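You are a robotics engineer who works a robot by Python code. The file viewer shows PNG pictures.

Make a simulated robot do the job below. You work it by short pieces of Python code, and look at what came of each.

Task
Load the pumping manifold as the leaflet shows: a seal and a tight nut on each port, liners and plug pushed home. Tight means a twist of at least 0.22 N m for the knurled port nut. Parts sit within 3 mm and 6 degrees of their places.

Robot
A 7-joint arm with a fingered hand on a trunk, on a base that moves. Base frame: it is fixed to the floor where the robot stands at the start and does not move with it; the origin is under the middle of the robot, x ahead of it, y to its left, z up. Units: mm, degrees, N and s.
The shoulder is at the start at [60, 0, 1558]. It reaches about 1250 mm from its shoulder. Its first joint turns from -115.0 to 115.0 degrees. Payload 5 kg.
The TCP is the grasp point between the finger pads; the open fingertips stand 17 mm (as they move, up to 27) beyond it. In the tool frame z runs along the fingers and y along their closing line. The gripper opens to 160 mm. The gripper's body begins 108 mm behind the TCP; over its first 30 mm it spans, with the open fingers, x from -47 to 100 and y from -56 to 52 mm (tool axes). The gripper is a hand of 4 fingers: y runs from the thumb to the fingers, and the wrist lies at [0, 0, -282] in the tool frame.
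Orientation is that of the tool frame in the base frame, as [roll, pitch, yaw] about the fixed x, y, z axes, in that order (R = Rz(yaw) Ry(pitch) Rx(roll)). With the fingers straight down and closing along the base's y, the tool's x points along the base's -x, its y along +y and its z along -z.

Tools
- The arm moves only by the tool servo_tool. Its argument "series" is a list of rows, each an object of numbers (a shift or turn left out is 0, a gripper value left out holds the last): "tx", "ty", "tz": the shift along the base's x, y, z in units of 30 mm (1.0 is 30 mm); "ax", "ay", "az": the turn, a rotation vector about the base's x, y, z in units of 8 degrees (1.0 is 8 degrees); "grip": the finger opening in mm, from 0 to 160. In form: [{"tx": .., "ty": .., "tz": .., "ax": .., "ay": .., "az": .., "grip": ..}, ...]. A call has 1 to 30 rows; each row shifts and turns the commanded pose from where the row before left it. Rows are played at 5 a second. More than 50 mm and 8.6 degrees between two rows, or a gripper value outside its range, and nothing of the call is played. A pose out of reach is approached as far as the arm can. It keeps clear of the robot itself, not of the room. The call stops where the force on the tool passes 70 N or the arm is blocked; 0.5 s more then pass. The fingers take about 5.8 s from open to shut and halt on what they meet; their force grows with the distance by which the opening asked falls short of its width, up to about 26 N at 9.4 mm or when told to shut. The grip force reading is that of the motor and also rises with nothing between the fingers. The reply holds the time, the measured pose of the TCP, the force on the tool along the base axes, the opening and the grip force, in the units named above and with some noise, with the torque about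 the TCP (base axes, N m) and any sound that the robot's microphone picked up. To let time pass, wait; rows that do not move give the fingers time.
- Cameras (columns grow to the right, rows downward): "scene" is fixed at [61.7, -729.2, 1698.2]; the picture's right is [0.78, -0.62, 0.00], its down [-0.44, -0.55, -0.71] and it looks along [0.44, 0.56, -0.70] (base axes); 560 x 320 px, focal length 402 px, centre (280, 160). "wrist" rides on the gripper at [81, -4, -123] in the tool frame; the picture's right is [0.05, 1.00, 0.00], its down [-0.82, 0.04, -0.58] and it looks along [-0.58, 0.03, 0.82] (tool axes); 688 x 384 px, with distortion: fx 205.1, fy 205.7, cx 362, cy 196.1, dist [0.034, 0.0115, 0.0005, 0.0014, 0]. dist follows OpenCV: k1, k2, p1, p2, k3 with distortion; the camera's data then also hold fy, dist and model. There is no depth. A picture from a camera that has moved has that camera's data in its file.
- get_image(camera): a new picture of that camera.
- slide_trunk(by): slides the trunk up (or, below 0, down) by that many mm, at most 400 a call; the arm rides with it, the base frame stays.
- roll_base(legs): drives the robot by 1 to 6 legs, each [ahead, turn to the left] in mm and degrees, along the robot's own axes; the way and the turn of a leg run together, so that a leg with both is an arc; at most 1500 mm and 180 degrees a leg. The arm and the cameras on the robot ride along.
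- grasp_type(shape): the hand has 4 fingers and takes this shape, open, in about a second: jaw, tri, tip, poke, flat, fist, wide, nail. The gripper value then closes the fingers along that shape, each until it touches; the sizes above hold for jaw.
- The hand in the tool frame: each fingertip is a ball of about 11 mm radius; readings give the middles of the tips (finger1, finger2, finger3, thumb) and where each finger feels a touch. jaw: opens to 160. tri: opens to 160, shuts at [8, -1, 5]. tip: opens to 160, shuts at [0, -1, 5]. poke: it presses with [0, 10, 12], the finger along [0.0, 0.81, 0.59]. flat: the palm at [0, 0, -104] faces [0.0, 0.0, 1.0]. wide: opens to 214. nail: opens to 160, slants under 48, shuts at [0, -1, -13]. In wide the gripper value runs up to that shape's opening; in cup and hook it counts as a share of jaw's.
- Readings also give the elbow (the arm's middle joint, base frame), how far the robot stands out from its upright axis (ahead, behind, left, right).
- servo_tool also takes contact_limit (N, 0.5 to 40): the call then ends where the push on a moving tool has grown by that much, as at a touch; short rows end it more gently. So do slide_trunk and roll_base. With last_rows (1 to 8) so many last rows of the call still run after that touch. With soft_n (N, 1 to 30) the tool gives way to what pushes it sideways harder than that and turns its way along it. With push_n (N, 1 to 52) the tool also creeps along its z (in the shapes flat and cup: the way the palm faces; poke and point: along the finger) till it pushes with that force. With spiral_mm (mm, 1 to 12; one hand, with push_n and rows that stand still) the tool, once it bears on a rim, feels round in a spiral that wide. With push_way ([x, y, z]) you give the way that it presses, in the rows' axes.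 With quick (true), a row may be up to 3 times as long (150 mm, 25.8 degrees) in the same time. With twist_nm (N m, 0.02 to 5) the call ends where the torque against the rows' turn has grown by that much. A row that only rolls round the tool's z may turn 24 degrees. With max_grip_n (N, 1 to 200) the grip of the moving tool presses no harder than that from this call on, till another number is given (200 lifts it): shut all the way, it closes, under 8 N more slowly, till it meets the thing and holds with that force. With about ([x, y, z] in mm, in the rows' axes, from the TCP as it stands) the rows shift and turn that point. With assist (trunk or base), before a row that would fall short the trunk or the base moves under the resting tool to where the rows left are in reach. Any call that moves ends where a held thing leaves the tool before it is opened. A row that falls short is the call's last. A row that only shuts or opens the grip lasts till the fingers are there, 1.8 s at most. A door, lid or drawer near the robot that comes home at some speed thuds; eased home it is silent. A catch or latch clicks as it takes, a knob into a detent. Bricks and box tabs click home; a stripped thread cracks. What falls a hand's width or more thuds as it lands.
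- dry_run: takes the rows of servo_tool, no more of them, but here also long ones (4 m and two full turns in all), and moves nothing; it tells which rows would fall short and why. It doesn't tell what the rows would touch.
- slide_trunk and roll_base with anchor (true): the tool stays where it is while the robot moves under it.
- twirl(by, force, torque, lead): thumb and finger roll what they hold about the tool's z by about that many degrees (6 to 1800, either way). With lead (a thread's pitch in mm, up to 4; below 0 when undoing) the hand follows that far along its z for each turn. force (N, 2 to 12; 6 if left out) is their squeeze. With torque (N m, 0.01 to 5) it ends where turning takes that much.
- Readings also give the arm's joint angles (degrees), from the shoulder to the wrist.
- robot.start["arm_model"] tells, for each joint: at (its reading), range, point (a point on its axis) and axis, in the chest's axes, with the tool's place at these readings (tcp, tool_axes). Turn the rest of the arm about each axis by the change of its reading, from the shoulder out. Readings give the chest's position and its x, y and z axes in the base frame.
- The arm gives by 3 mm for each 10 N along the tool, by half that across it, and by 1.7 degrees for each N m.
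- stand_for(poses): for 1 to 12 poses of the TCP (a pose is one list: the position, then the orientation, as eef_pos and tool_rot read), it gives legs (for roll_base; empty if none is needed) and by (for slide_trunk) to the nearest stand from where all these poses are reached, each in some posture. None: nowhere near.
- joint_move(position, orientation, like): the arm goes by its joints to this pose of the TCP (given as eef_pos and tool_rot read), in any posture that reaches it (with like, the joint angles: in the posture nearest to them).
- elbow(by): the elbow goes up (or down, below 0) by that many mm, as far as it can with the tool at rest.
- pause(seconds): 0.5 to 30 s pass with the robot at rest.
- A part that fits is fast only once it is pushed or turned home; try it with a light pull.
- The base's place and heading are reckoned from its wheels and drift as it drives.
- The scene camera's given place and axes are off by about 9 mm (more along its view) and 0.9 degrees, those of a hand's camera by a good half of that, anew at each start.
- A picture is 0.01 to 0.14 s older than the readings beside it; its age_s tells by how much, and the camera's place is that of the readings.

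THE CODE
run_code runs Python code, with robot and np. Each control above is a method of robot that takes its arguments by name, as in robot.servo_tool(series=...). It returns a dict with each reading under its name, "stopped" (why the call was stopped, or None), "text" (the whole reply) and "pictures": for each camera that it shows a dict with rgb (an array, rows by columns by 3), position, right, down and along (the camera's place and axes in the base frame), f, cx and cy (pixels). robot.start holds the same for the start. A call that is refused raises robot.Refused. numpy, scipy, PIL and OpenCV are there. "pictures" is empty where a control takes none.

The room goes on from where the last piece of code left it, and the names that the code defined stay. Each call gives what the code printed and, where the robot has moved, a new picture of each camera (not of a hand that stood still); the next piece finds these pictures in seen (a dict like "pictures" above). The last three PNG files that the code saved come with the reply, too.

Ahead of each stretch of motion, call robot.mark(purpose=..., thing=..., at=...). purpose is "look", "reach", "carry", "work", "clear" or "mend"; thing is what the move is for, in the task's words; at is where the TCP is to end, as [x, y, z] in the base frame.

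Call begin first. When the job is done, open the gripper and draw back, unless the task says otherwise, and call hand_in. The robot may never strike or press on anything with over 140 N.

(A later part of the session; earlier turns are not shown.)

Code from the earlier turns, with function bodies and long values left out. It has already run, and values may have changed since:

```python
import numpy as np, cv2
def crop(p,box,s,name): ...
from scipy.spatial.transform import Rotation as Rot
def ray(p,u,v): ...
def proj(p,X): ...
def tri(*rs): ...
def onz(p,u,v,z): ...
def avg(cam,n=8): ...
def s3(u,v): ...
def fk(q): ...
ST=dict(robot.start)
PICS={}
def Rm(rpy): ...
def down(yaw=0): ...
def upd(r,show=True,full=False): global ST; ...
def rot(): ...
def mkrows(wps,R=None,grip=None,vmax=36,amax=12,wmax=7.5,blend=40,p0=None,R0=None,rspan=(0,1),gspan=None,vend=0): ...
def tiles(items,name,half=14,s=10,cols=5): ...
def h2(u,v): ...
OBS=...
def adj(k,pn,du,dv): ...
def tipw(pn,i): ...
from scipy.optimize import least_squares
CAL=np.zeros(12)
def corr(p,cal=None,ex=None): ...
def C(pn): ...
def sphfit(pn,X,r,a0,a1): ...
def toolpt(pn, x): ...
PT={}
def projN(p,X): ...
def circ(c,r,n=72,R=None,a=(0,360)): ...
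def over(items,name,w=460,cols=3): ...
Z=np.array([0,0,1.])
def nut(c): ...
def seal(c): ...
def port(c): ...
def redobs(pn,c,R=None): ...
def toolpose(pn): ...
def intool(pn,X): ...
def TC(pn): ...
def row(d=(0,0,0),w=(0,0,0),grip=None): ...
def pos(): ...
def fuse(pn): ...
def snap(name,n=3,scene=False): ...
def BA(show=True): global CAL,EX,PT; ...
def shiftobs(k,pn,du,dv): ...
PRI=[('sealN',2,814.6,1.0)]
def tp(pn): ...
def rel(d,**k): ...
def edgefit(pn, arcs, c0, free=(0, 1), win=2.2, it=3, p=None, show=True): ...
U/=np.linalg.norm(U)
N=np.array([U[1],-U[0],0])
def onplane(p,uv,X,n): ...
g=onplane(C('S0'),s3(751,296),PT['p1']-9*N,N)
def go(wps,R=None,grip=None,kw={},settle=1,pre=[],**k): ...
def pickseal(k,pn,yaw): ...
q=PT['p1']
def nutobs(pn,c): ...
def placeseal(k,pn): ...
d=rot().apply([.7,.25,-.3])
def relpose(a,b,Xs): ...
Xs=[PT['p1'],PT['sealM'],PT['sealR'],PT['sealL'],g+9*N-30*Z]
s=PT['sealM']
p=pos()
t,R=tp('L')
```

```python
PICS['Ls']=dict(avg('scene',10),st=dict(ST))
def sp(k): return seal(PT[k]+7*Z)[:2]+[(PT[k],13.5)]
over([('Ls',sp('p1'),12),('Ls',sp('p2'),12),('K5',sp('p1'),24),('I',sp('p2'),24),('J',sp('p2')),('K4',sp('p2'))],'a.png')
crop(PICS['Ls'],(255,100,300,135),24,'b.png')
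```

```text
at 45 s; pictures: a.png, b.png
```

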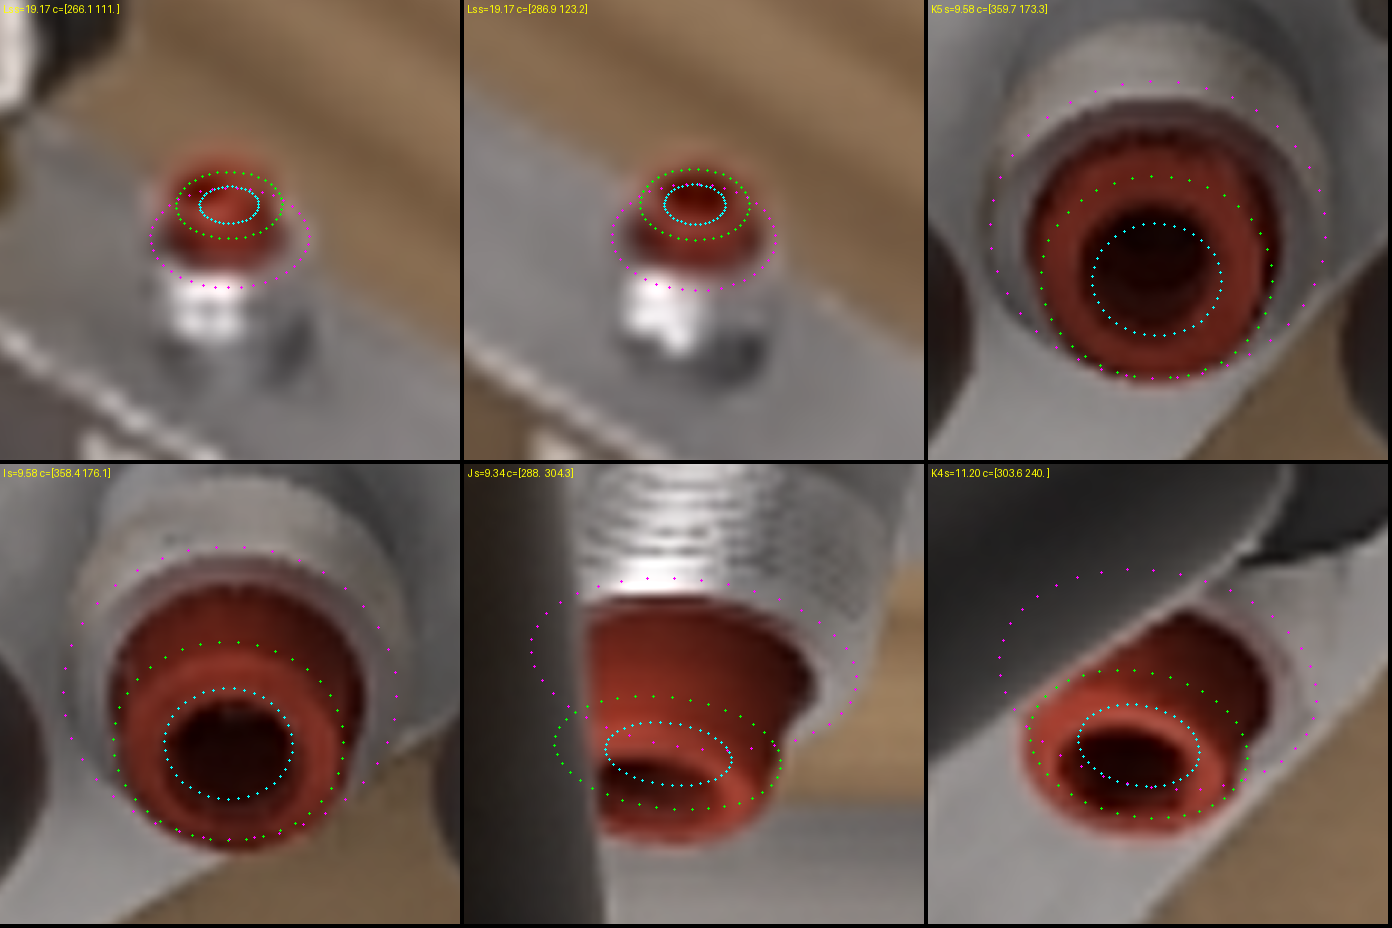

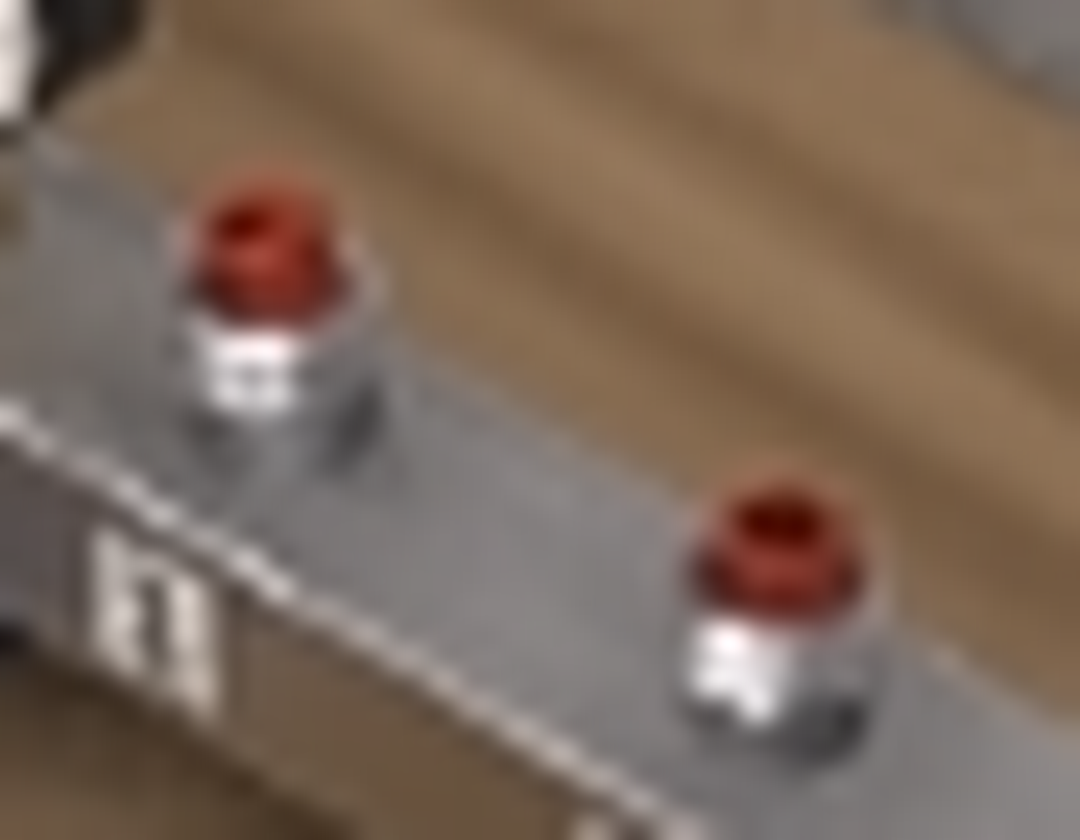

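```python
def pickseal(k,pn,yaw):
    t,R=tp(pn);e=PT[k]-t
    rows=rel([e[0],e[1],e[2]+3.5+2.0],R=down(yaw),vmax=5,amax=5,vend=2)+[row([0,0,-.7])]*8
    r=upd(robot.servo_tool(series=rows,contact_limit=1.5))
    snap(pn+'2');t,R=tp(pn+'2');h=onz(TC(pn),*redobs(pn+'2',PT[k]),3.7);print('at top',t,h)
    assert abs(t[2]-818.5)<2.2 and np.abs(h[:2]).max()<4.5
    d=R.apply([.65*h[0],.8*(h[1]+.2),0])
    r=upd(robot.servo_tool(series=[row(d,grip=0),row(grip=0),row(grip=0)],max_grip_n=5))
    snap(pn+'3');print('held',onz(TC(pn),*redobs(pn+'3',PT[k]),3.7))
    assert 14<r['finger_gap']<19 and r['grasp_force']>3
pickseal('sealM','L',-5)
p=pos();q=PT['p3']
robot.mark(purpose='carry',thing='seal',at=[q[0],q[1],888])
go([[p[0],p[1],930],[q[0],q[1],930],[q[0],q[1],912]],down(9),vmax=28,amax=8,blend=[40,15],rspan=(.35,.85),settle=2)
snap('M');t,R=tp('M');print(t)
over([('M',[(q,13.5),(q,10.2),(q-6.5*Z,4.7)]+seal(t+R.apply([0,0,3.5])))],'a.png',w=700)
```

```text
t: 47.8 | eef_pos: [629.4, -254.1, 818.9] | tool_rot: [180.0, 0.1, 175.0] | force: [-0.3, 0.7, 0.4] | ft_torque: [-0.03, 0.0, 0.02] | finger_gap: 28.1 | grasp_force: 0.1 | shape: tip | fingertips: [[29.5, 124.2, -15.3], [0.1, 23.8, 6.2], [-29.6, 124.7, -14.7], [0.7, -27.0, 3.8]] | touch: [-, -, -, [3.6, -30.1, 18.8]] | joint angles: [29.8, 62.3, 7.2, 102.9, -23.1, 16.1, -89.2] | joints allow a turn about the tool's z of: [340.0, -120.0] | stopped in row 10: the force on the tool changed by as much as was asked; the commanded pose now lies on the row's line, as far along as the tool got
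L2 shift [-0.32  0.97] size 1.01
at top [ 629.1360457  -253.50083906  819.54456039] [-0.2 -0.8  3.7]
t: 49.7 | eef_pos: [628.3, -253.5, 817.8] | tool_rot: [180.0, 0.2, 175.0] | force: [-0.5, 0.5, 1.8] | mean force: [0.04, -0.33, 1.17] | ft_torque: [-0.03, -0.01, 0.0] | finger_gap: 12.7 | grasp_force: 4.9 | shape: tip | fingertips: [[29.3, 108.6, -2.5], [0.4, 16.2, 5.8], [-30.6, 103.9, -0.8], [-0.1, -21.1, 3.1]] | touch: [-, [-1.1, 7.2, 6.0], -, [1.2, -13.0, 6.8]] | joint angles: [29.9, 62.3, 7.2, 103.0, -23.1, 16.0, -89.3] | joints allow a turn about the tool's z of: [340.0, -120.0]
L3 shift [-2.63 -0.05] size 1.0
held [-0.8 -1.7  3.7]
Traceback (most recent call last):
  File "code31", line 12, in <module>
    pickseal('sealM','L',-5)
    ~~~~~~~~^^^^^^^^^^^^^^^^
  File "code31", line 11, in pickseal
    assert 14<r['finger_gap']<19 and r['grasp_force']>3
           ^^^^^^^^^^^^^^^^^^^^^^^^^^^^^^^^^^^^^^^^^^^^
AssertionError
at 50 s; pictures: scene, wrist
```

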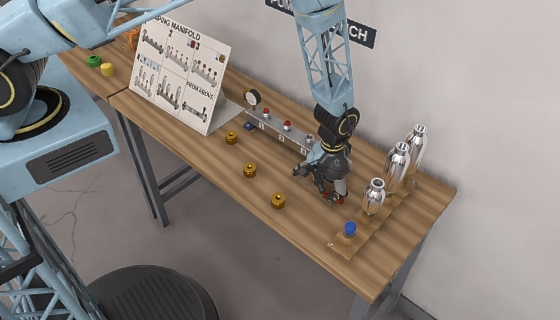

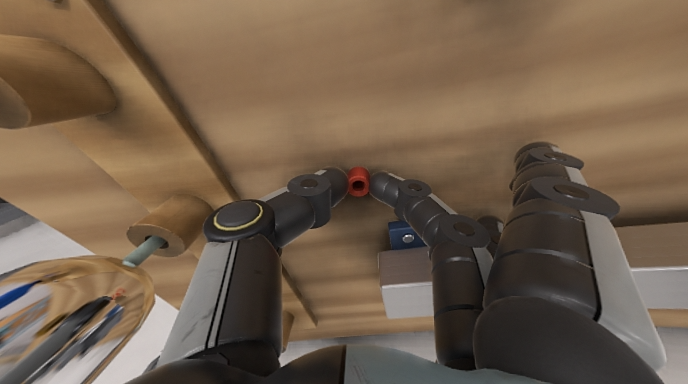

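```python
p=pos();q=PT['p3']
robot.mark(purpose='carry',thing='seal',at=[q[0],q[1],888])
go([[p[0],p[1],930],[q[0],q[1],930],[q[0],q[1],912]],down(9),vmax=28,amax=8,blend=[40,15],rspan=(.35,.85),settle=2)
snap('M');t,R=tp('M');print(t)
over([('M',[(q,13.5),(q,10.2),(q-6.5*Z,4.7)]+seal(t+R.apply([0,0,3.5])))],'a.png',w=700)
```

```text
t: 53.0 | eef_pos: [708.4, -94.6, 912.5] | tool_rot: [179.9, -0.1, -171.2] | force: [-0.6, -0.2, 0.3] | mean force: [-0.11, -0.11, 0.23] | ft_torque: [0.0, 0.02, 0.05] | finger_gap: 12.5 | grasp_force: 5.5 | shape: tip | fingertips: [[30.1, 101.0, 0.9], [0.4, 16.2, 5.8], [-29.8, 100.3, 1.8], [-0.3, -20.0, 4.3]] | touch: [-, [-0.8, 6.8, 6.1], -, [1.7, -10.0, 4.6]] | joint angles: [18.4, 54.8, 13.2, 102.1, -25.0, 26.1, -86.7] | joints allow a turn about the tool's z of: [330.0, -110.0]
[708.59125219 -94.3165019  913.28180534]
at 53 s; pictures: scene, wrist, a.png
```

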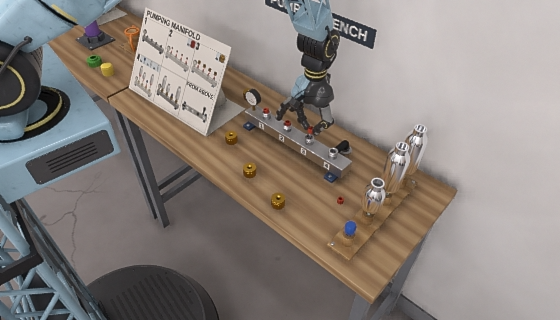

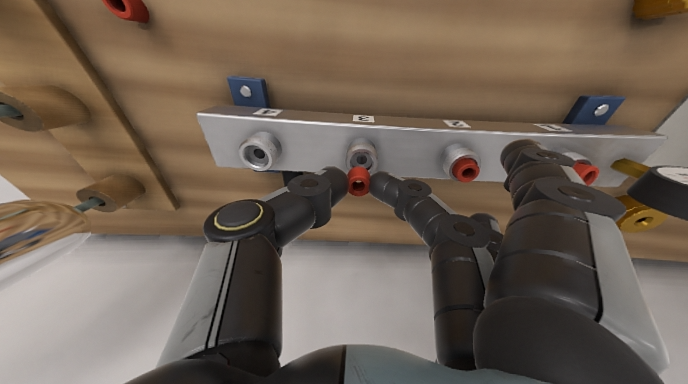

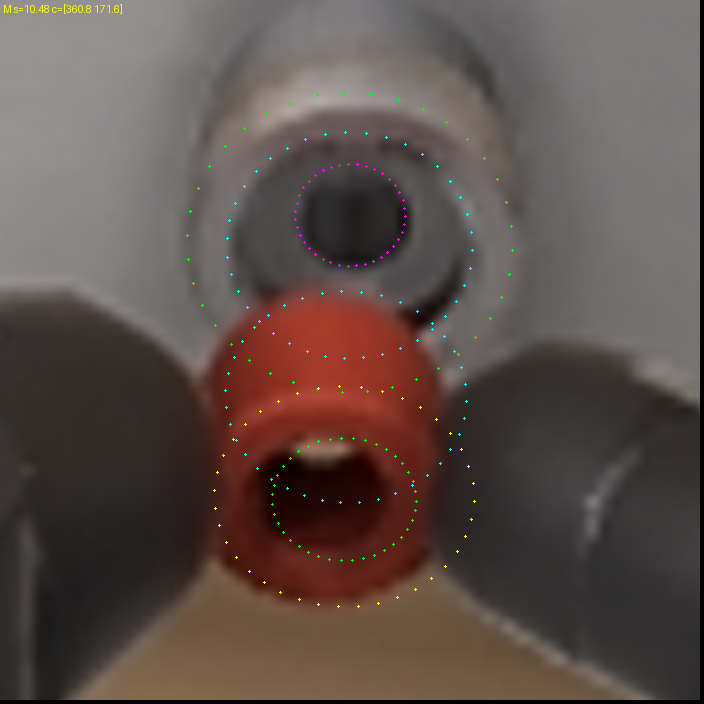

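```python
for k in('p3','p4'):
    a=edgefit('M',[(0,9.9,(0,360) if k=='p4' else (85,290),1)],PT[k],win=2);b=edgefit('M',[(-6.5,4.7,(0,360),1)],PT[k],win=2)
    OBS[k]['M']=tuple(proj(C('M'),(a+b)/2))
OBS['foot4']['M']=(245.5,91.3);OBS['foot1']['M']=(601,108.5)
tiles([('M',k,OBS[k]['M']) for k in('foot4','foot1')],'b.png')
OBS['foot4'].pop('M');OBS['foot1'].pop('M')
BA(False);print({k:PT[k].round(1) for k in('p1','p2','p3','p4')},CAL.round(2))
def tseal(k,tilt,az,off):
    d=np.array([np.cos(np.radians(az)),np.sin(np.radians(az)),0]);R=Rot.from_rotvec(np.cross(Z,d)*np.radians(tilt));c=PT[k]+d*off[0]+Z*off[1]
    return [(c,9,R),(c,5,R),(c-14*R.apply(Z),9,R),(PT[k],9.9)]
over([('M',[(PT[k],12.3),(PT[k],9.9),(PT[k]-6.5*Z,4.7)]) for k in('p3','p4')]+[('M',tseal('p2',0,133,(0,8))),('M',tseal('p1',20,133,(3.2,10.2))),('K5',tseal('p1',20,133,(3.2,10.2))),('Ls',tseal('p1',20,133,(3.2,10.2)))],'a.png')
```

```text
M edge [707.2  -94.46 872.85] n 22 rms 0.4 mean -0.02
M edge [707.62 -93.97 872.85] n 48 rms 0.32 mean 0.14
M edge [ 720.77 -182.89  872.86] n 48 rms 0.68 mean 0.06
M edge [ 721.27 -182.87  872.86] n 51 rms 0.16 mean 0.02
{'p1': array([679.7,  83.7, 872.8]), 'p2': array([693.5,  -5.3, 872.7]), 'p3': array([707.4, -94.4, 872.7]), 'p4': array([ 721.1, -183.4,  872.7])} [ 1.13  1.58 -0.43  0.26 -0.02 -0.4  -1.03  4.51 -9.85 -1.2   1.1   0.28]
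at 53 s; pictures: b.png, a.png
```

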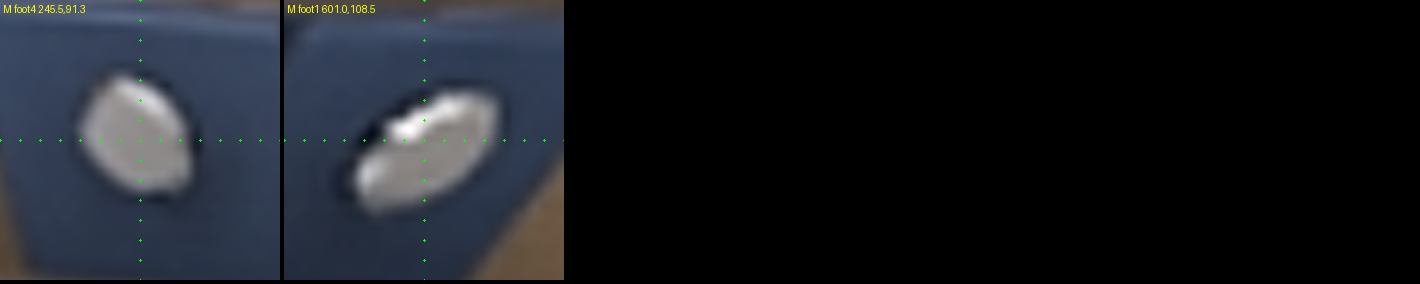

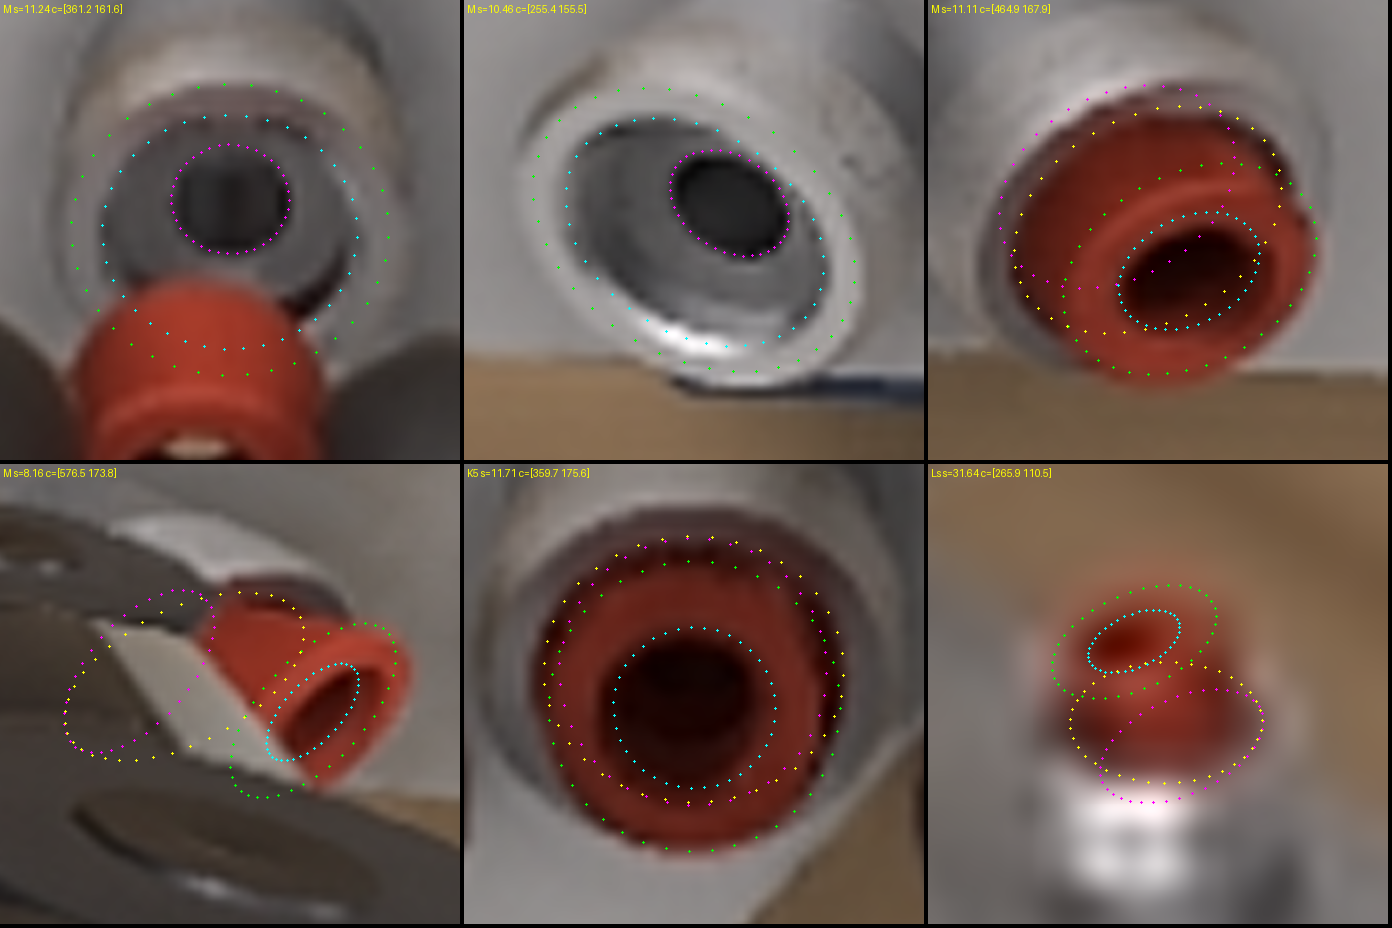

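```python
OBS['foot4']['M']=(245.0,91.0);OBS['foot1']['M']=(601.5,109.9);BA(False)
def placeseal(k,pn):
    t,R=tp(pn);h=onz(TC(pn),*redobs(pn,t+R.apply([0,0,3.5])),3.5);e=PT[k]-(t+R.apply(h+[0,0,14]));print('held',h,'err',e.round(1))
    rows=rel([e[0],e[1],e[2]+2.5],vmax=5,amax=5,vend=2)+[row([0,0,-.8])]*10
    r=upd(robot.servo_tool(series=rows,contact_limit=1.8));print(len(rows),pos())
    snap(pn+'2');print(tp(pn+'2')[0]);crop(PICS[pn+'2'],(300,135,420,215),9,'a.png')
    return e
e=placeseal('p3','M')
d=relpose('M','M2',[PT['p4'],PT['p2']+8*Z,PT['foot4'],PT['foot1'],PT['mfc']]);print('left',e-d,rot().inv().apply(e-d))
```

```text
M shift [-2.03 -0.3 ] size 0.963
held [ 0.2 -1.5  3.5] err [ -1.    1.7 -23.2]
t: 55.2 | eef_pos: [706.7, -92.4, 889.4] | tool_rot: [179.9, 0.0, -171.2] | force: [-0.9, 0.4, 1.3] | ft_torque: [-0.01, -0.01, 0.0] | finger_gap: 12.4 | grasp_force: 5.4 | shape: tip | fingertips: [[30.1, 101.0, 0.9], [0.4, 16.2, 5.8], [-29.8, 100.3, 1.8], [-0.3, -20.0, 4.3]] | touch: [-, [-1.3, 6.9, 6.0], -, [0.3, -9.7, 4.1]] | joint angles: [17.7, 56.9, 12.4, 101.6, -25.5, 24.4, -86.1] | joints allow a turn about the tool's z of: [330.0, -120.0] | stopped in row 8: the force on the tool changed by as much as was asked; the commanded pose now lies on the row's line, as far along as the tool got
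15 [706.59974774 -92.60312837 889.70010167]
[706.41812407 -92.63066166 889.87311058]
M M2 [ -1.43   1.3  -22.25] tool [ 1.17  1.49 22.26] 0.19
left [ 0.3959052   0.37209007 -0.96771341] [-0.44816926  0.30545263  0.968248  ]
at 55 s; pictures: scene, wrist, a.png
```

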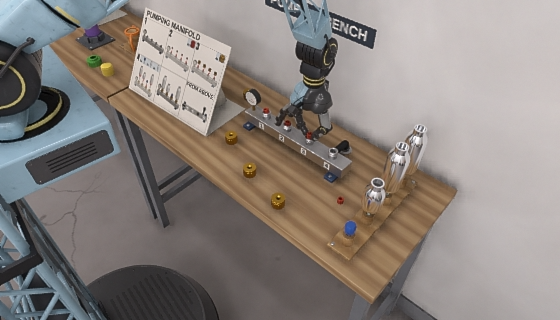

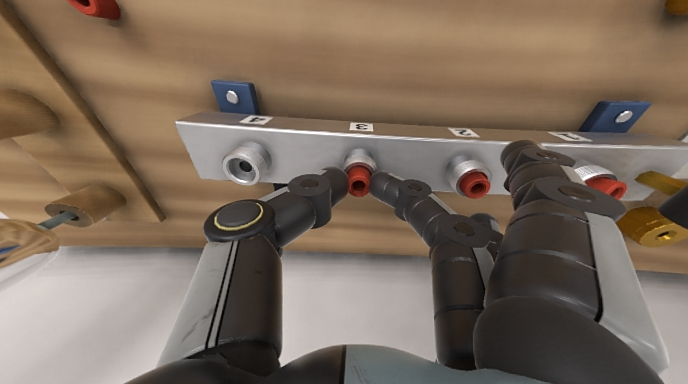

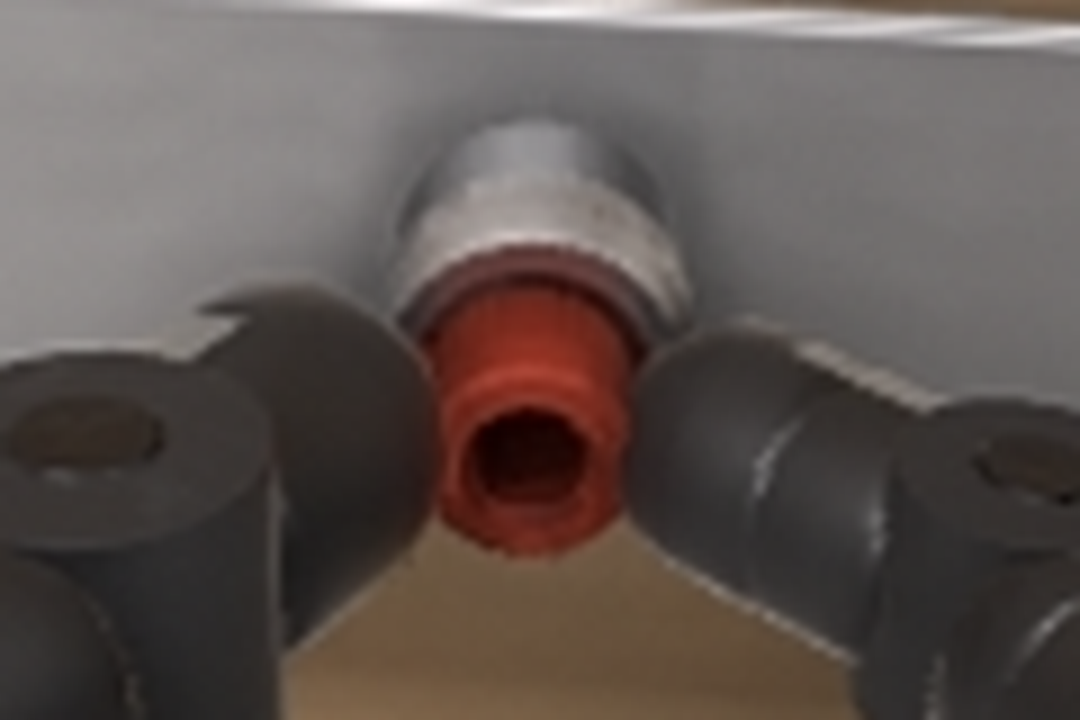

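```python
def nudge(dt,name,ref,Xs,n=7):
    d=rot().apply(dt)
    r=upd(robot.servo_tool(series=[row(d),row()]+[row([0,0,-.8])]*n,contact_limit=2.5));print(pos())
    snap(name);crop(PICS[name],(300,135,420,215),9,'a.png');print(tp(name)[0]);return relpose(ref,name,Xs)
nudge([-.3,.75,-.3],'M3','M2',[PT['p4'],PT['p2']+8*Z,PT['foot4'],PT['foot1'],PT['mfc']])
```

```text
t: 56.7 | eef_pos: [706.0, -91.9, 891.0] | tool_rot: [179.9, 0.0, -171.2] | force: [-0.9, -1.0, 1.3] | ft_torque: [0.01, 0.02, 0.02] | finger_gap: 12.4 | grasp_force: 4.8 | shape: tip | fingertips: [[30.1, 101.0, 0.9], [0.2, 15.0, 5.7], [-29.8, 100.3, 1.8], [-0.3, -20.0, 4.3]] | touch: [-, [-1.8, 6.8, 6.2], -, [0.6, -9.9, 3.8]] | joint angles: [17.6, 56.8, 12.4, 101.5, -25.5, 24.5, -86.0] | joints allow a turn about the tool's z of: [330.0, -120.0] | stopped in row 5: the force on the tool changed by as much as was asked; the commanded pose now lies on the row's line, as far along as the tool got
[707.27440669 -92.10670407 891.23538018]
[706.83839323 -91.56445197 891.25690934]
M2 M3 [0.53 1.01 0.73] tool [-0.68  0.92 -0.73] 0.09
at 57 s; pictures: scene, wrist, a.png
```

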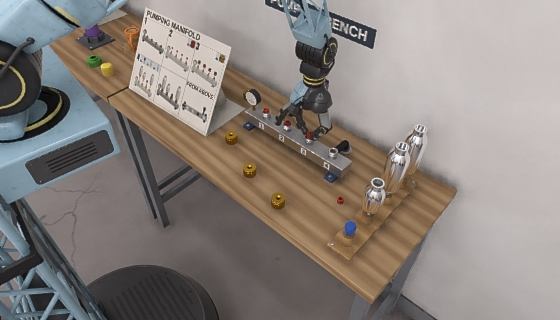

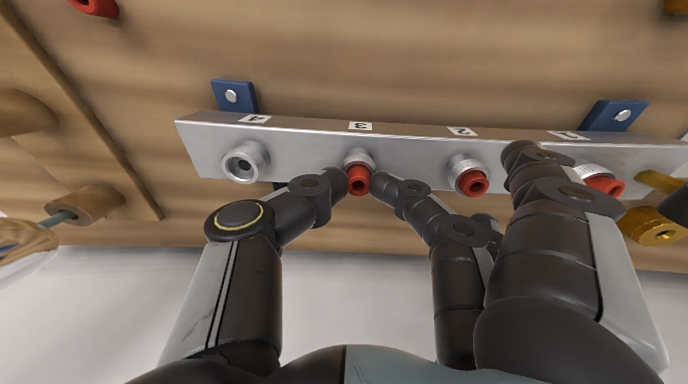

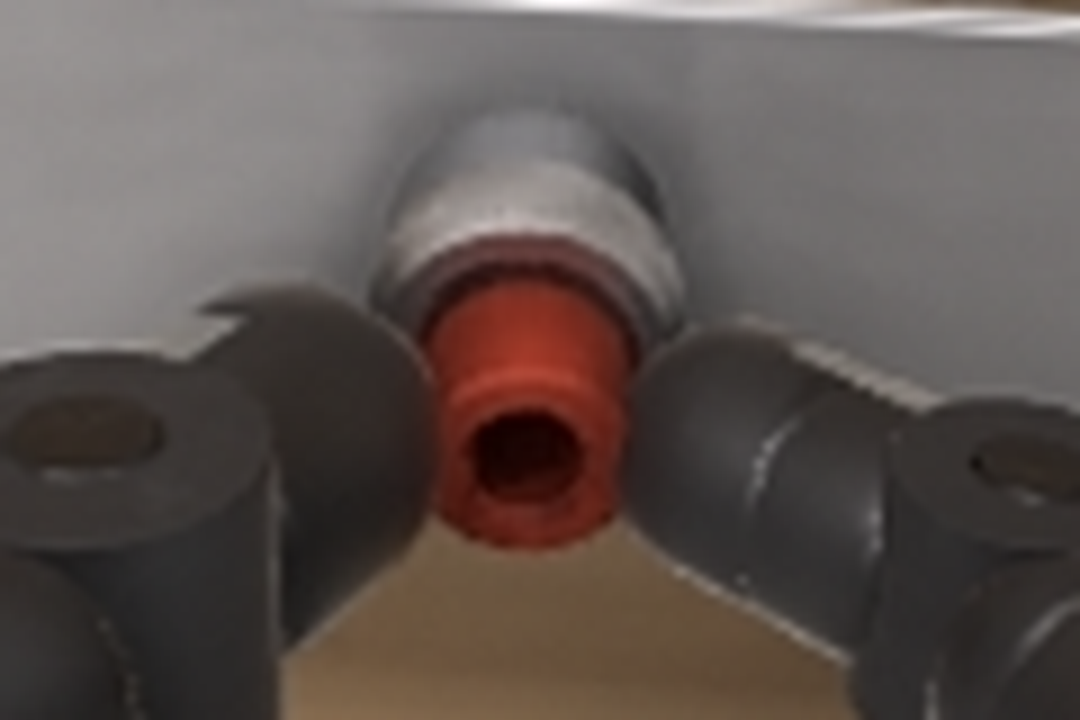

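```python
nudge([1.1,0,-.3],'M4','M2',[PT['p4'],PT['p2']+8*Z,PT['foot4'],PT['foot1'],PT['mfc']])
```

```text
t: 58.8 | eef_pos: [706.7, -91.4, 888.0] | tool_rot: [179.9, 0.0, -171.2] | force: [-0.1, -1.6, 1.0] | ft_torque: [0.0, -0.02, 0.0] | finger_gap: 12.0 | grasp_force: 4.8 | shape: tip | fingertips: [[30.1, 101.0, 0.9], [0.2, 15.0, 5.7], [-29.8, 100.3, 1.8], [-0.3, -20.0, 4.3]] | touch: [-, [-1.2, 7.4, 6.8], -, [0.8, -10.6, 5.9]] | joint angles: [17.5, 57.0, 12.3, 101.6, -25.6, 24.2, -85.9] | joints allow a turn about the tool's z of: [330.0, -120.0] | stopped in row 8: the force on the tool changed by as much as was asked; the commanded pose now lies on the row's line, as far along as the tool got
[706.77405181 -91.44006826 888.37001557]
[706.34952459 -91.38018614 888.56673369]
M2 M4 [-0.89  1.17 -1.99] tool [0.7  1.29 1.99] 0.13
at 59 s; pictures: scene, wrist, a.png
```

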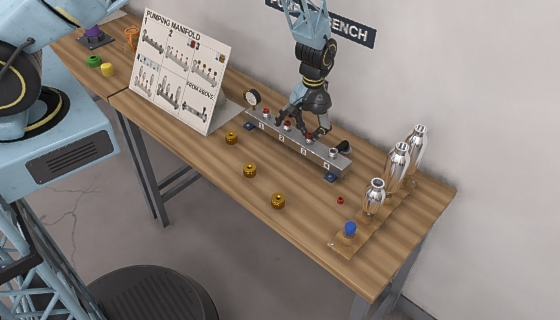

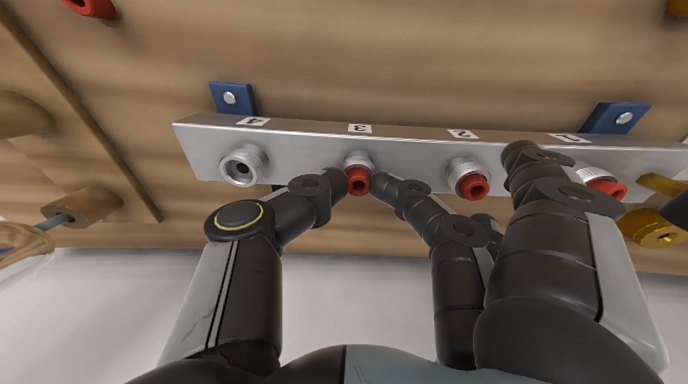

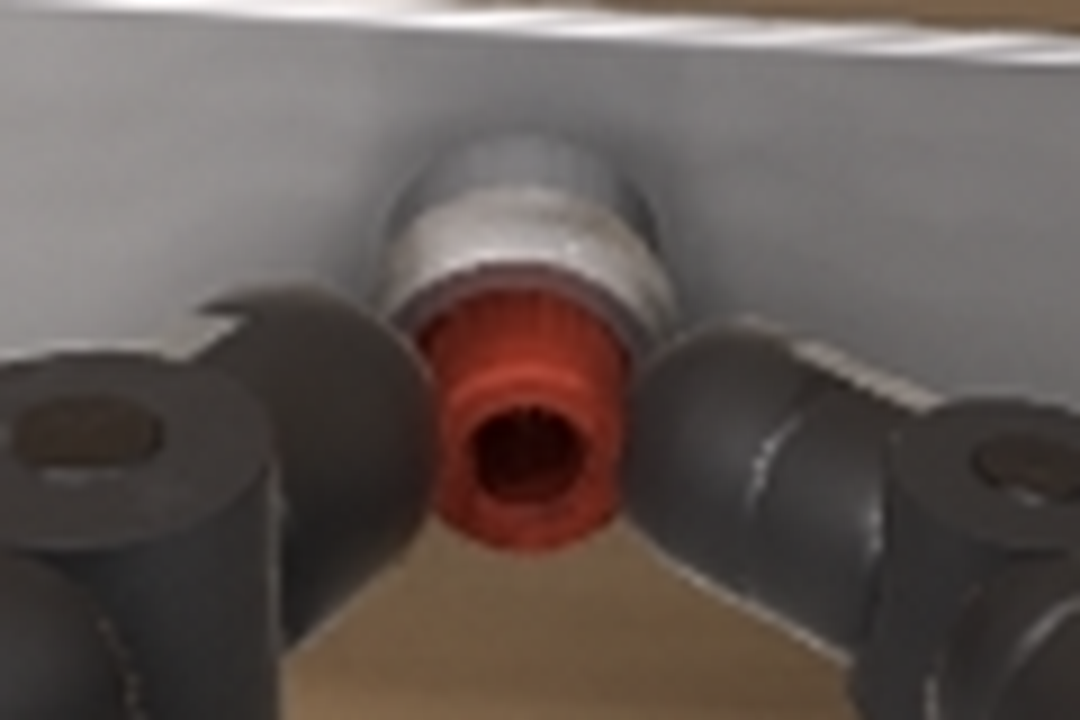

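```python
p=pos()
robot.mark(purpose='clear',thing='seal',at=[p[0],p[1],905])
r=upd(robot.servo_tool(series=[row([0,0,.4],grip=28),row(grip=28)]))
snap('M5');crop(PICS['M5'],(300,135,420,215),7,'a.png')
it=[]
for pn in('S0','As','Bs'):
    t=np.array(PICS[pn]['st']['eef_pos']);it.append((pn,[(t+z*Z,58) for z in(108,135,160)]))
sh=np.array([650.5,-393.5,0])
it+=[(pn,[(sh+967*Z,16),(sh+925*Z,30),(sh+885*Z,30),(sh+838*Z,15)]) for pn in('As','Bs')]+[('M',[(sh+885*Z,30),(sh+838*Z,15),(PT['tall1']*[1,1,0]+885*Z,30),(PT['tall1']*[1,1,0]+838*Z,15)])]
over(it,'b.png')
```

```text
t: 60.5 | eef_pos: [705.2, -93.0, 887.4] | tool_rot: [179.9, 0.0, -171.2] | force: [0.5, 0.6, 0.4] | ft_torque: [-0.03, -0.03, -0.02] | finger_gap: 27.5 | grasp_force: 0.0 | shape: tip | fingertips: [[29.8, 123.9, -13.8], [0.5, 24.2, 6.7], [-30.3, 124.9, -14.6], [-0.1, -26.9, 4.1]] | joint angles: [17.6, 57.0, 12.3, 101.7, -25.6, 24.1, -86.0] | joints allow a turn about the tool's z of: [330.0, -120.0]
at 60 s; pictures: scene, wrist, a.png, b.png
```

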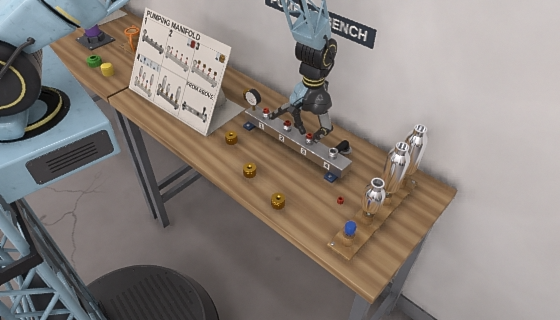

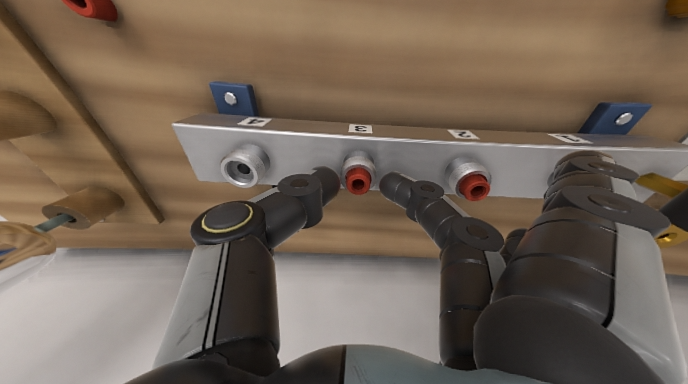

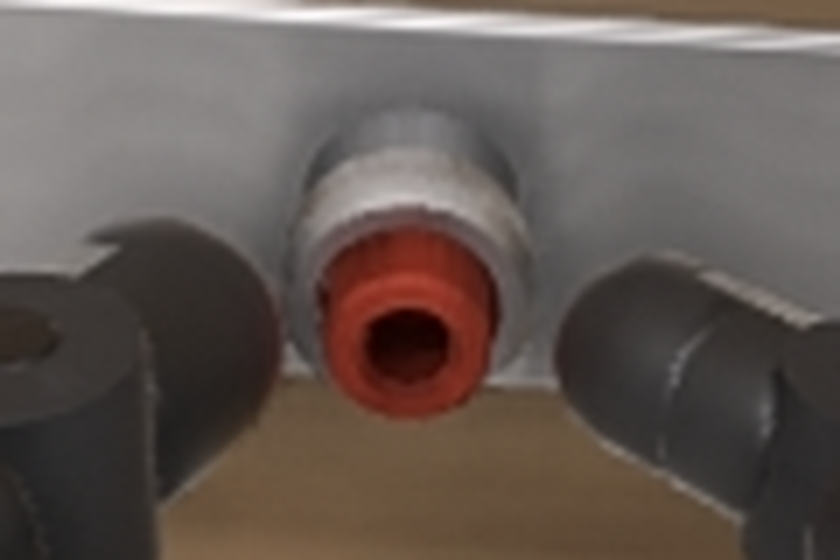

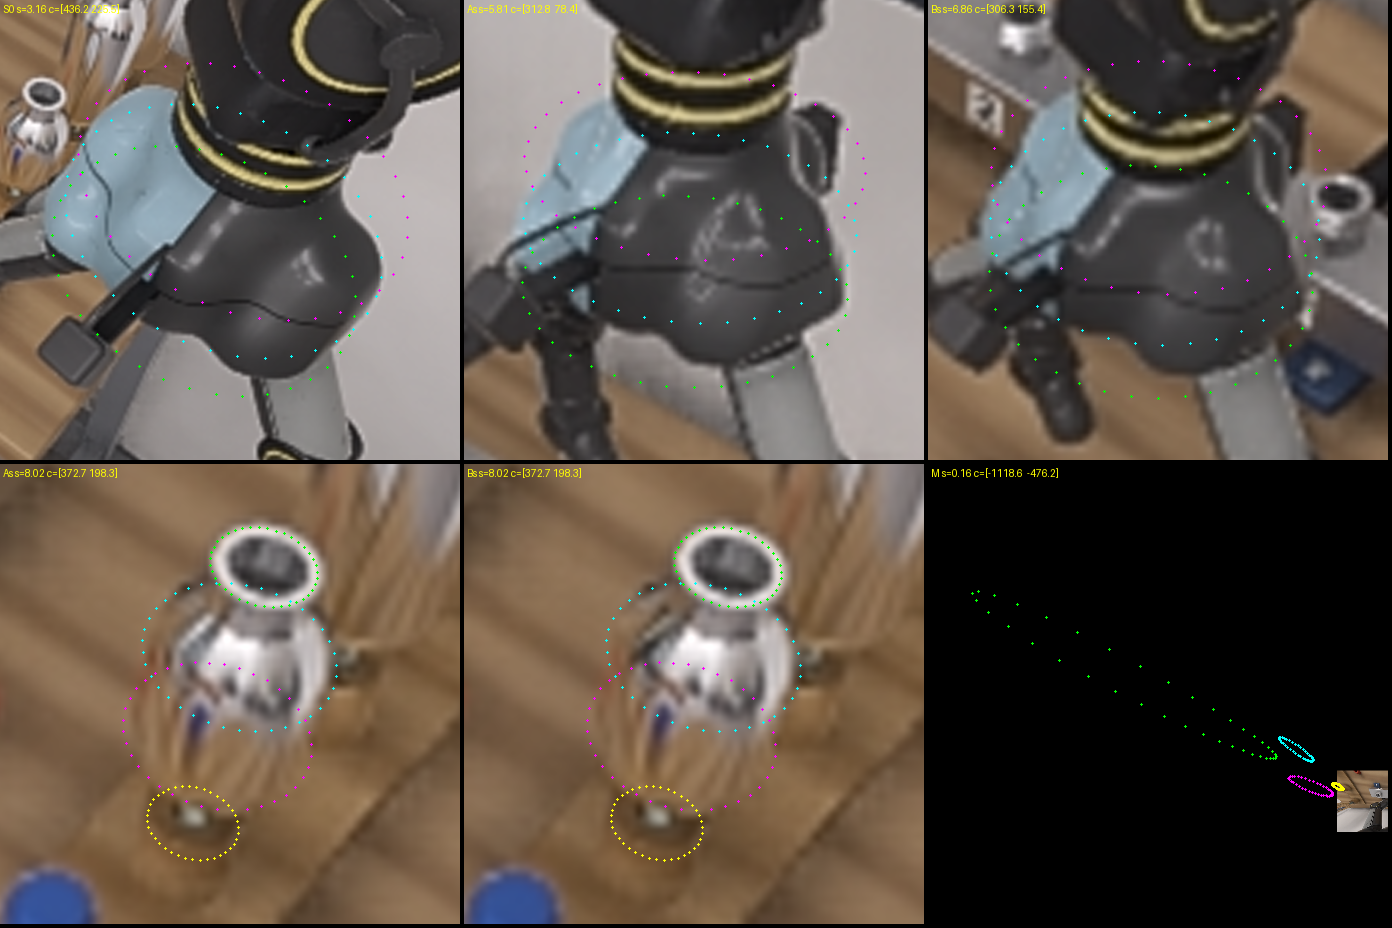

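```python
s=PT['sealR'];p=pos()
robot.mark(purpose='reach',thing='seal',at=[s[0],s[1],819])
go([[p[0],p[1],925],[s[0],s[1]+45,915],[s[0],s[1],880],[s[0],s[1],838]],down(42),vmax=30,amax=8,blend=[20,30,25],rspan=(.1,.6),settle=2)
snap('N');t,R=tp('N');OBS['sealR']['N']=redobs('N',s);BA(False);print(t,tp('N')[0],PT['sealR'])
over([('N',seal(PT['sealR']),45)],'b.png')
```

```text
t: 63.9 | eef_pos: [646.5, -293.9, 836.9] | tool_rot: [179.9, -0.2, -137.9] | force: [0.2, -0.8, 0.2] | mean force: [0.09, 0.15, -0.11] | ft_torque: [0.01, 0.0, -0.02] | finger_gap: 27.5 | grasp_force: 0.1 | shape: tip | fingertips: [[29.7, 123.6, -15.6], [0.5, 24.2, 6.7], [-30.0, 122.0, -11.1], [-0.1, -26.9, 4.1]] | joint angles: [40.7, 63.6, 18.5, 98.5, -42.1, 25.3, -125.0] | joints allow a turn about the tool's z of: [360.0, -60.0]
N shift [-0.12  1.48] size 0.987
[ 646.69816211 -294.57597135  837.81275176] [ 646.15387284 -295.04427368  837.40705254] [ 647.15979118 -296.11178966  814.80535294]
at 64 s; pictures: scene, wrist, b.png
```

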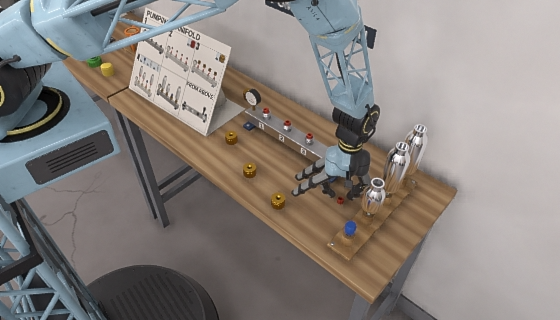

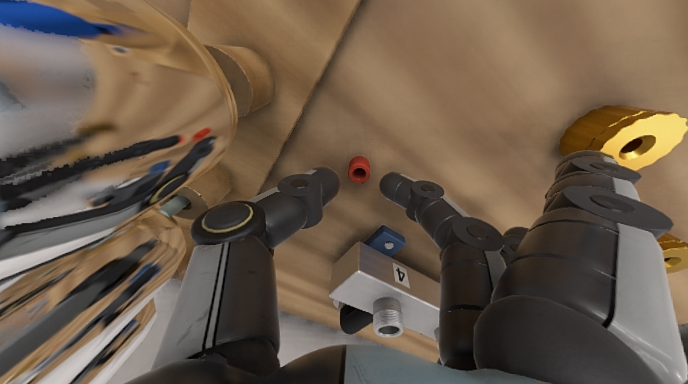

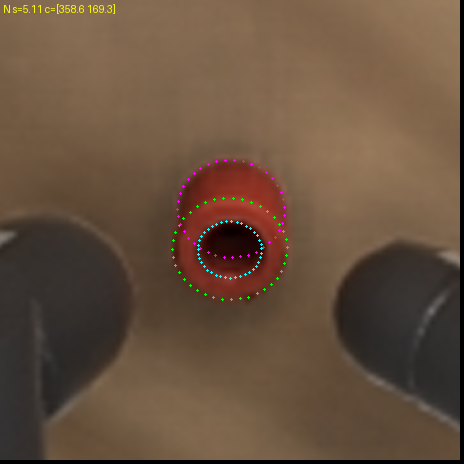

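```python
def pickseal(k,pn,yaw):
    t,R=tp(pn);e=PT[k]-t
    rows=rel([e[0],e[1],e[2]+3.5+2.0],R=down(yaw),vmax=5,amax=5,vend=2)+[row([0,0,-.7])]*8
    r=upd(robot.servo_tool(series=rows,contact_limit=1.5))
    snap(pn+'2');t,R=tp(pn+'2');h=onz(TC(pn),*redobs(pn+'2',PT[k]),3.7);print('at top',t,h)
    assert abs(t[2]-818.5)<2.2 and np.abs(h[:2]).max()<4.5
    d=R.apply([.65*h[0],.8*(h[1]+.2),-.2])
    r=upd(robot.servo_tool(series=[row(d,grip=0),row(grip=0),row(grip=0)],max_grip_n=5))
    snap(pn+'3');print('held',onz(TC(pn),*redobs(pn+'3',PT[k]),3.7))
    assert 11<r['finger_gap']<19 and r['grasp_force']>3
pickseal('sealR','N',42)
p=pos();q=PT['p4']
robot.mark(purpose='carry',thing='seal',at=[q[0],q[1],888])
go([[p[0],p[1],930],[q[0],q[1],930],[q[0],q[1],912]],down(9),vmax=28,amax=8,blend=[35,15],rspan=(.5,.95),settle=2)
snap('O');t,R=tp('O');print(t)
a=edgefit('O',[(0,9.9,(85,290),1)],q,win=3);b=edgefit('O',[(-6.5,4.7,(0,360),1)],q,win=3)
OBS['p4']['O']=tuple(proj(C('O'),(a+b)/2));PRI.append(('p2',2,873.7,.5));BA(False);t,R=tp('O');q=PT['p4'];print(q)
over([('O',[(q,12.3),(q,9.9),(q-6.5*Z,4.7)]+seal(t+R.apply([0,0,3.5])))],'a.png',w=700)
```

```text
t: 66.4 | eef_pos: [646.9, -297.4, 818.9] | tool_rot: [179.9, -0.2, -138.0] | force: [0.1, -0.2, 1.2] | ft_torque: [-0.03, -0.02, -0.01] | finger_gap: 27.4 | grasp_force: 0.0 | shape: tip | fingertips: [[29.7, 123.6, -15.6], [0.5, 24.2, 6.7], [-30.0, 122.0, -11.1], [-0.1, -26.9, 4.1]] | touch: [-, -, -, [-3.8, -30.0, 19.3]] | joint angles: [40.3, 65.5, 17.8, 97.2, -42.6, 24.5, -124.8] | joints allow a turn about the tool's z of: [360.0, -60.0] | stopped in row 10: the force on the tool changed by as much as was asked; the commanded pose now lies on the row's line, as far along as the tool got
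N2 shift [0.03 0.44] size 1.005
at top [ 647.14955521 -297.0959051   819.08294707] [-0.7  0.8  3.7]
t: 68.1 | eef_pos: [647.8, -296.5, 819.3] | tool_rot: [179.9, -0.2, -138.0] | force: [-0.5, 1.2, 0.5] | mean force: [0.15, 0.1, -0.08] | ft_torque: [-0.02, -0.01, 0.0] | finger_gap: 11.6 | grasp_force: 5.0 | shape: tip | fingertips: [[30.3, 106.4, -0.4], [0.6, 16.7, 7.2], [-30.2, 106.1, -1.6], [-0.1, -19.9, 3.5]] | touch: [-, [-0.7, 6.2, 5.6], -, [-0.2, -8.9, 3.9]] | joint angles: [40.3, 65.4, 17.8, 97.3, -42.6, 24.5, -124.7] | joints allow a turn about the tool's z of: [360.0, -60.0]
N3 shift [-1.76  1.46] size 0.991
held [-0.9 -1.   3.7]
t: 71.4 | eef_pos: [722.8, -183.5, 911.1] | tool_rot: [-179.8, -0.2, -170.6] | force: [-0.5, 1.4, -0.3] | mean force: [0.16, 0.0, 0.16] | ft_torque: [0.0, 0.02, -0.06] | finger_gap: 11.5 | grasp_force: 5.2 | shape: tip | fingertips: [[29.8, 101.0, 1.9], [0.6, 16.7, 7.2], [-30.5, 101.0, 1.2], [-0.1, -19.9, 3.5]] | touch: [-, [0.8, 6.6, 5.9], -, [-0.4, -8.3, 3.9]] | joint angles: [26.9, 57.1, 15.7, 97.0, -27.7, 29.9, -93.1] | joints allow a turn about the tool's z of: [330.0, -100.0]
[ 721.62177915 -183.77937288  911.46262076]
O edge [ 718.6  -183.15  872.9 ] n 28 rms 0.8 mean 0.16
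O edge [ 721.52 -183.38  872.9 ] n 51 rms 0.12 mean 0.08
[ 720.63084515 -183.28873402  873.41551805]
at 71 s; pictures: scene, wrist, a.png
```

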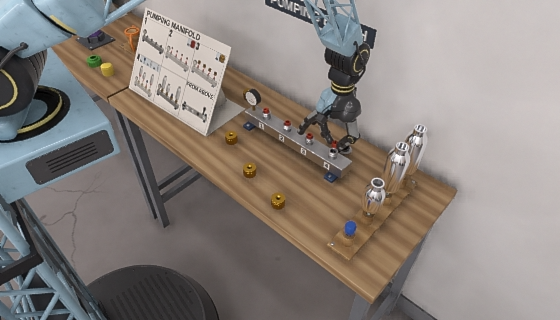

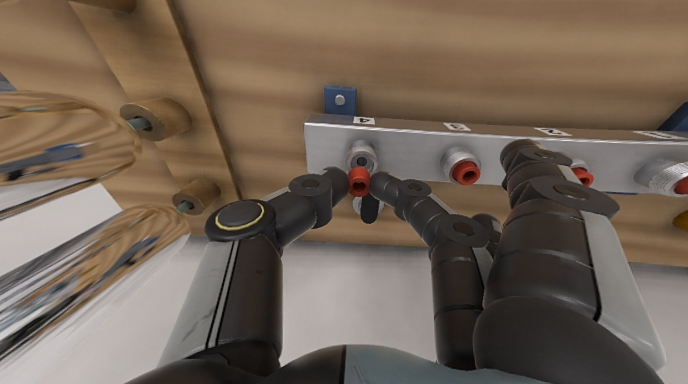

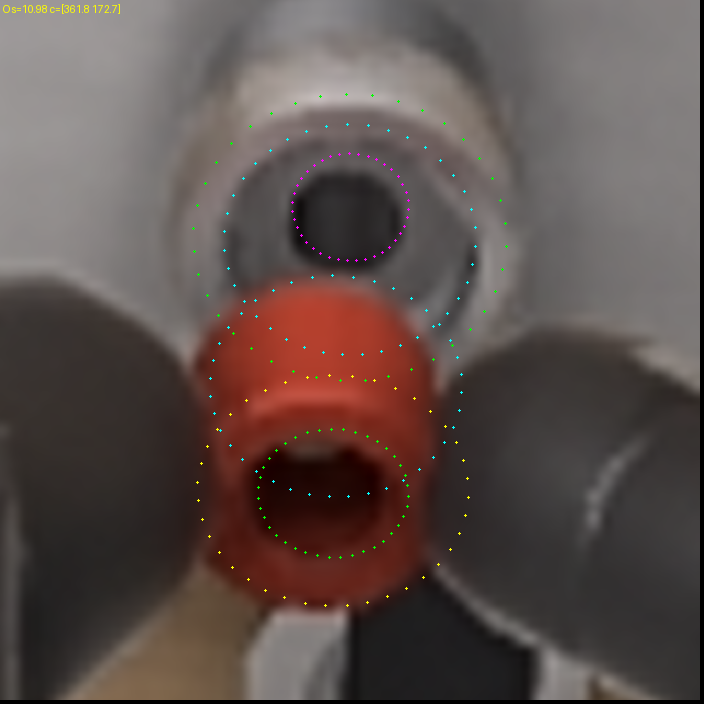

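```python
shiftobs('p4','O',-.2,1.15);BA(False);print(PT['p4'])
def placeseal(k,pn):
    t,R=tp(pn);h=onz(TC(pn),*redobs(pn,t+R.apply([0,0,3.5])),3.5);e=PT[k]-(t+R.apply(h+[-.4,0,14]));print('held',h,'err',e.round(1))
    rows=rel([e[0],e[1],e[2]+2.5],vmax=5,amax=5,vend=2)+[row([0,0,-.8])]*10
    r=upd(robot.servo_tool(series=rows,contact_limit=2.2));print(len(rows),pos())
    snap(pn+'2');print(tp(pn+'2')[0]);crop(PICS[pn+'2'],(300,135,420,215),9,'a.png')
    return e
e=placeseal('p4','O')
```

```text
[ 720.84638786 -183.26227365  873.42632777]
O shift [-1.51  0.72] size 0.959
held [-0.7 -1.1  3.5] err [ -1.9   1.5 -20.5]
t: 74.9 | eef_pos: [719.3, -180.2, 888.8] | tool_rot: [-179.8, -0.1, -170.6] | force: [-0.4, 0.0, 0.9] | ft_torque: [0.01, 0.02, 0.01] | finger_gap: 11.5 | grasp_force: 4.9 | shape: tip | fingertips: [[29.8, 101.0, 1.9], [0.6, 16.7, 7.2], [-30.5, 101.0, 1.2], [-0.1, -19.9, 3.5]] | touch: [-, [-0.2, 7.7, 8.1], -, [-0.3, -10.3, 5.3]] | joint angles: [26.2, 59.1, 14.8, 96.5, -28.2, 28.2, -92.5] | joints allow a turn about the tool's z of: [330.0, -100.0] | stopped in row 15: the force on the tool changed by as much as was asked; the commanded pose now lies on the row's line, as far along as the tool got
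15 [ 719.39688129 -181.34557133  888.5980851 ]
[ 719.05506987 -180.85625163  889.07311402]
at 75 s; pictures: scene, wrist, a.png
```

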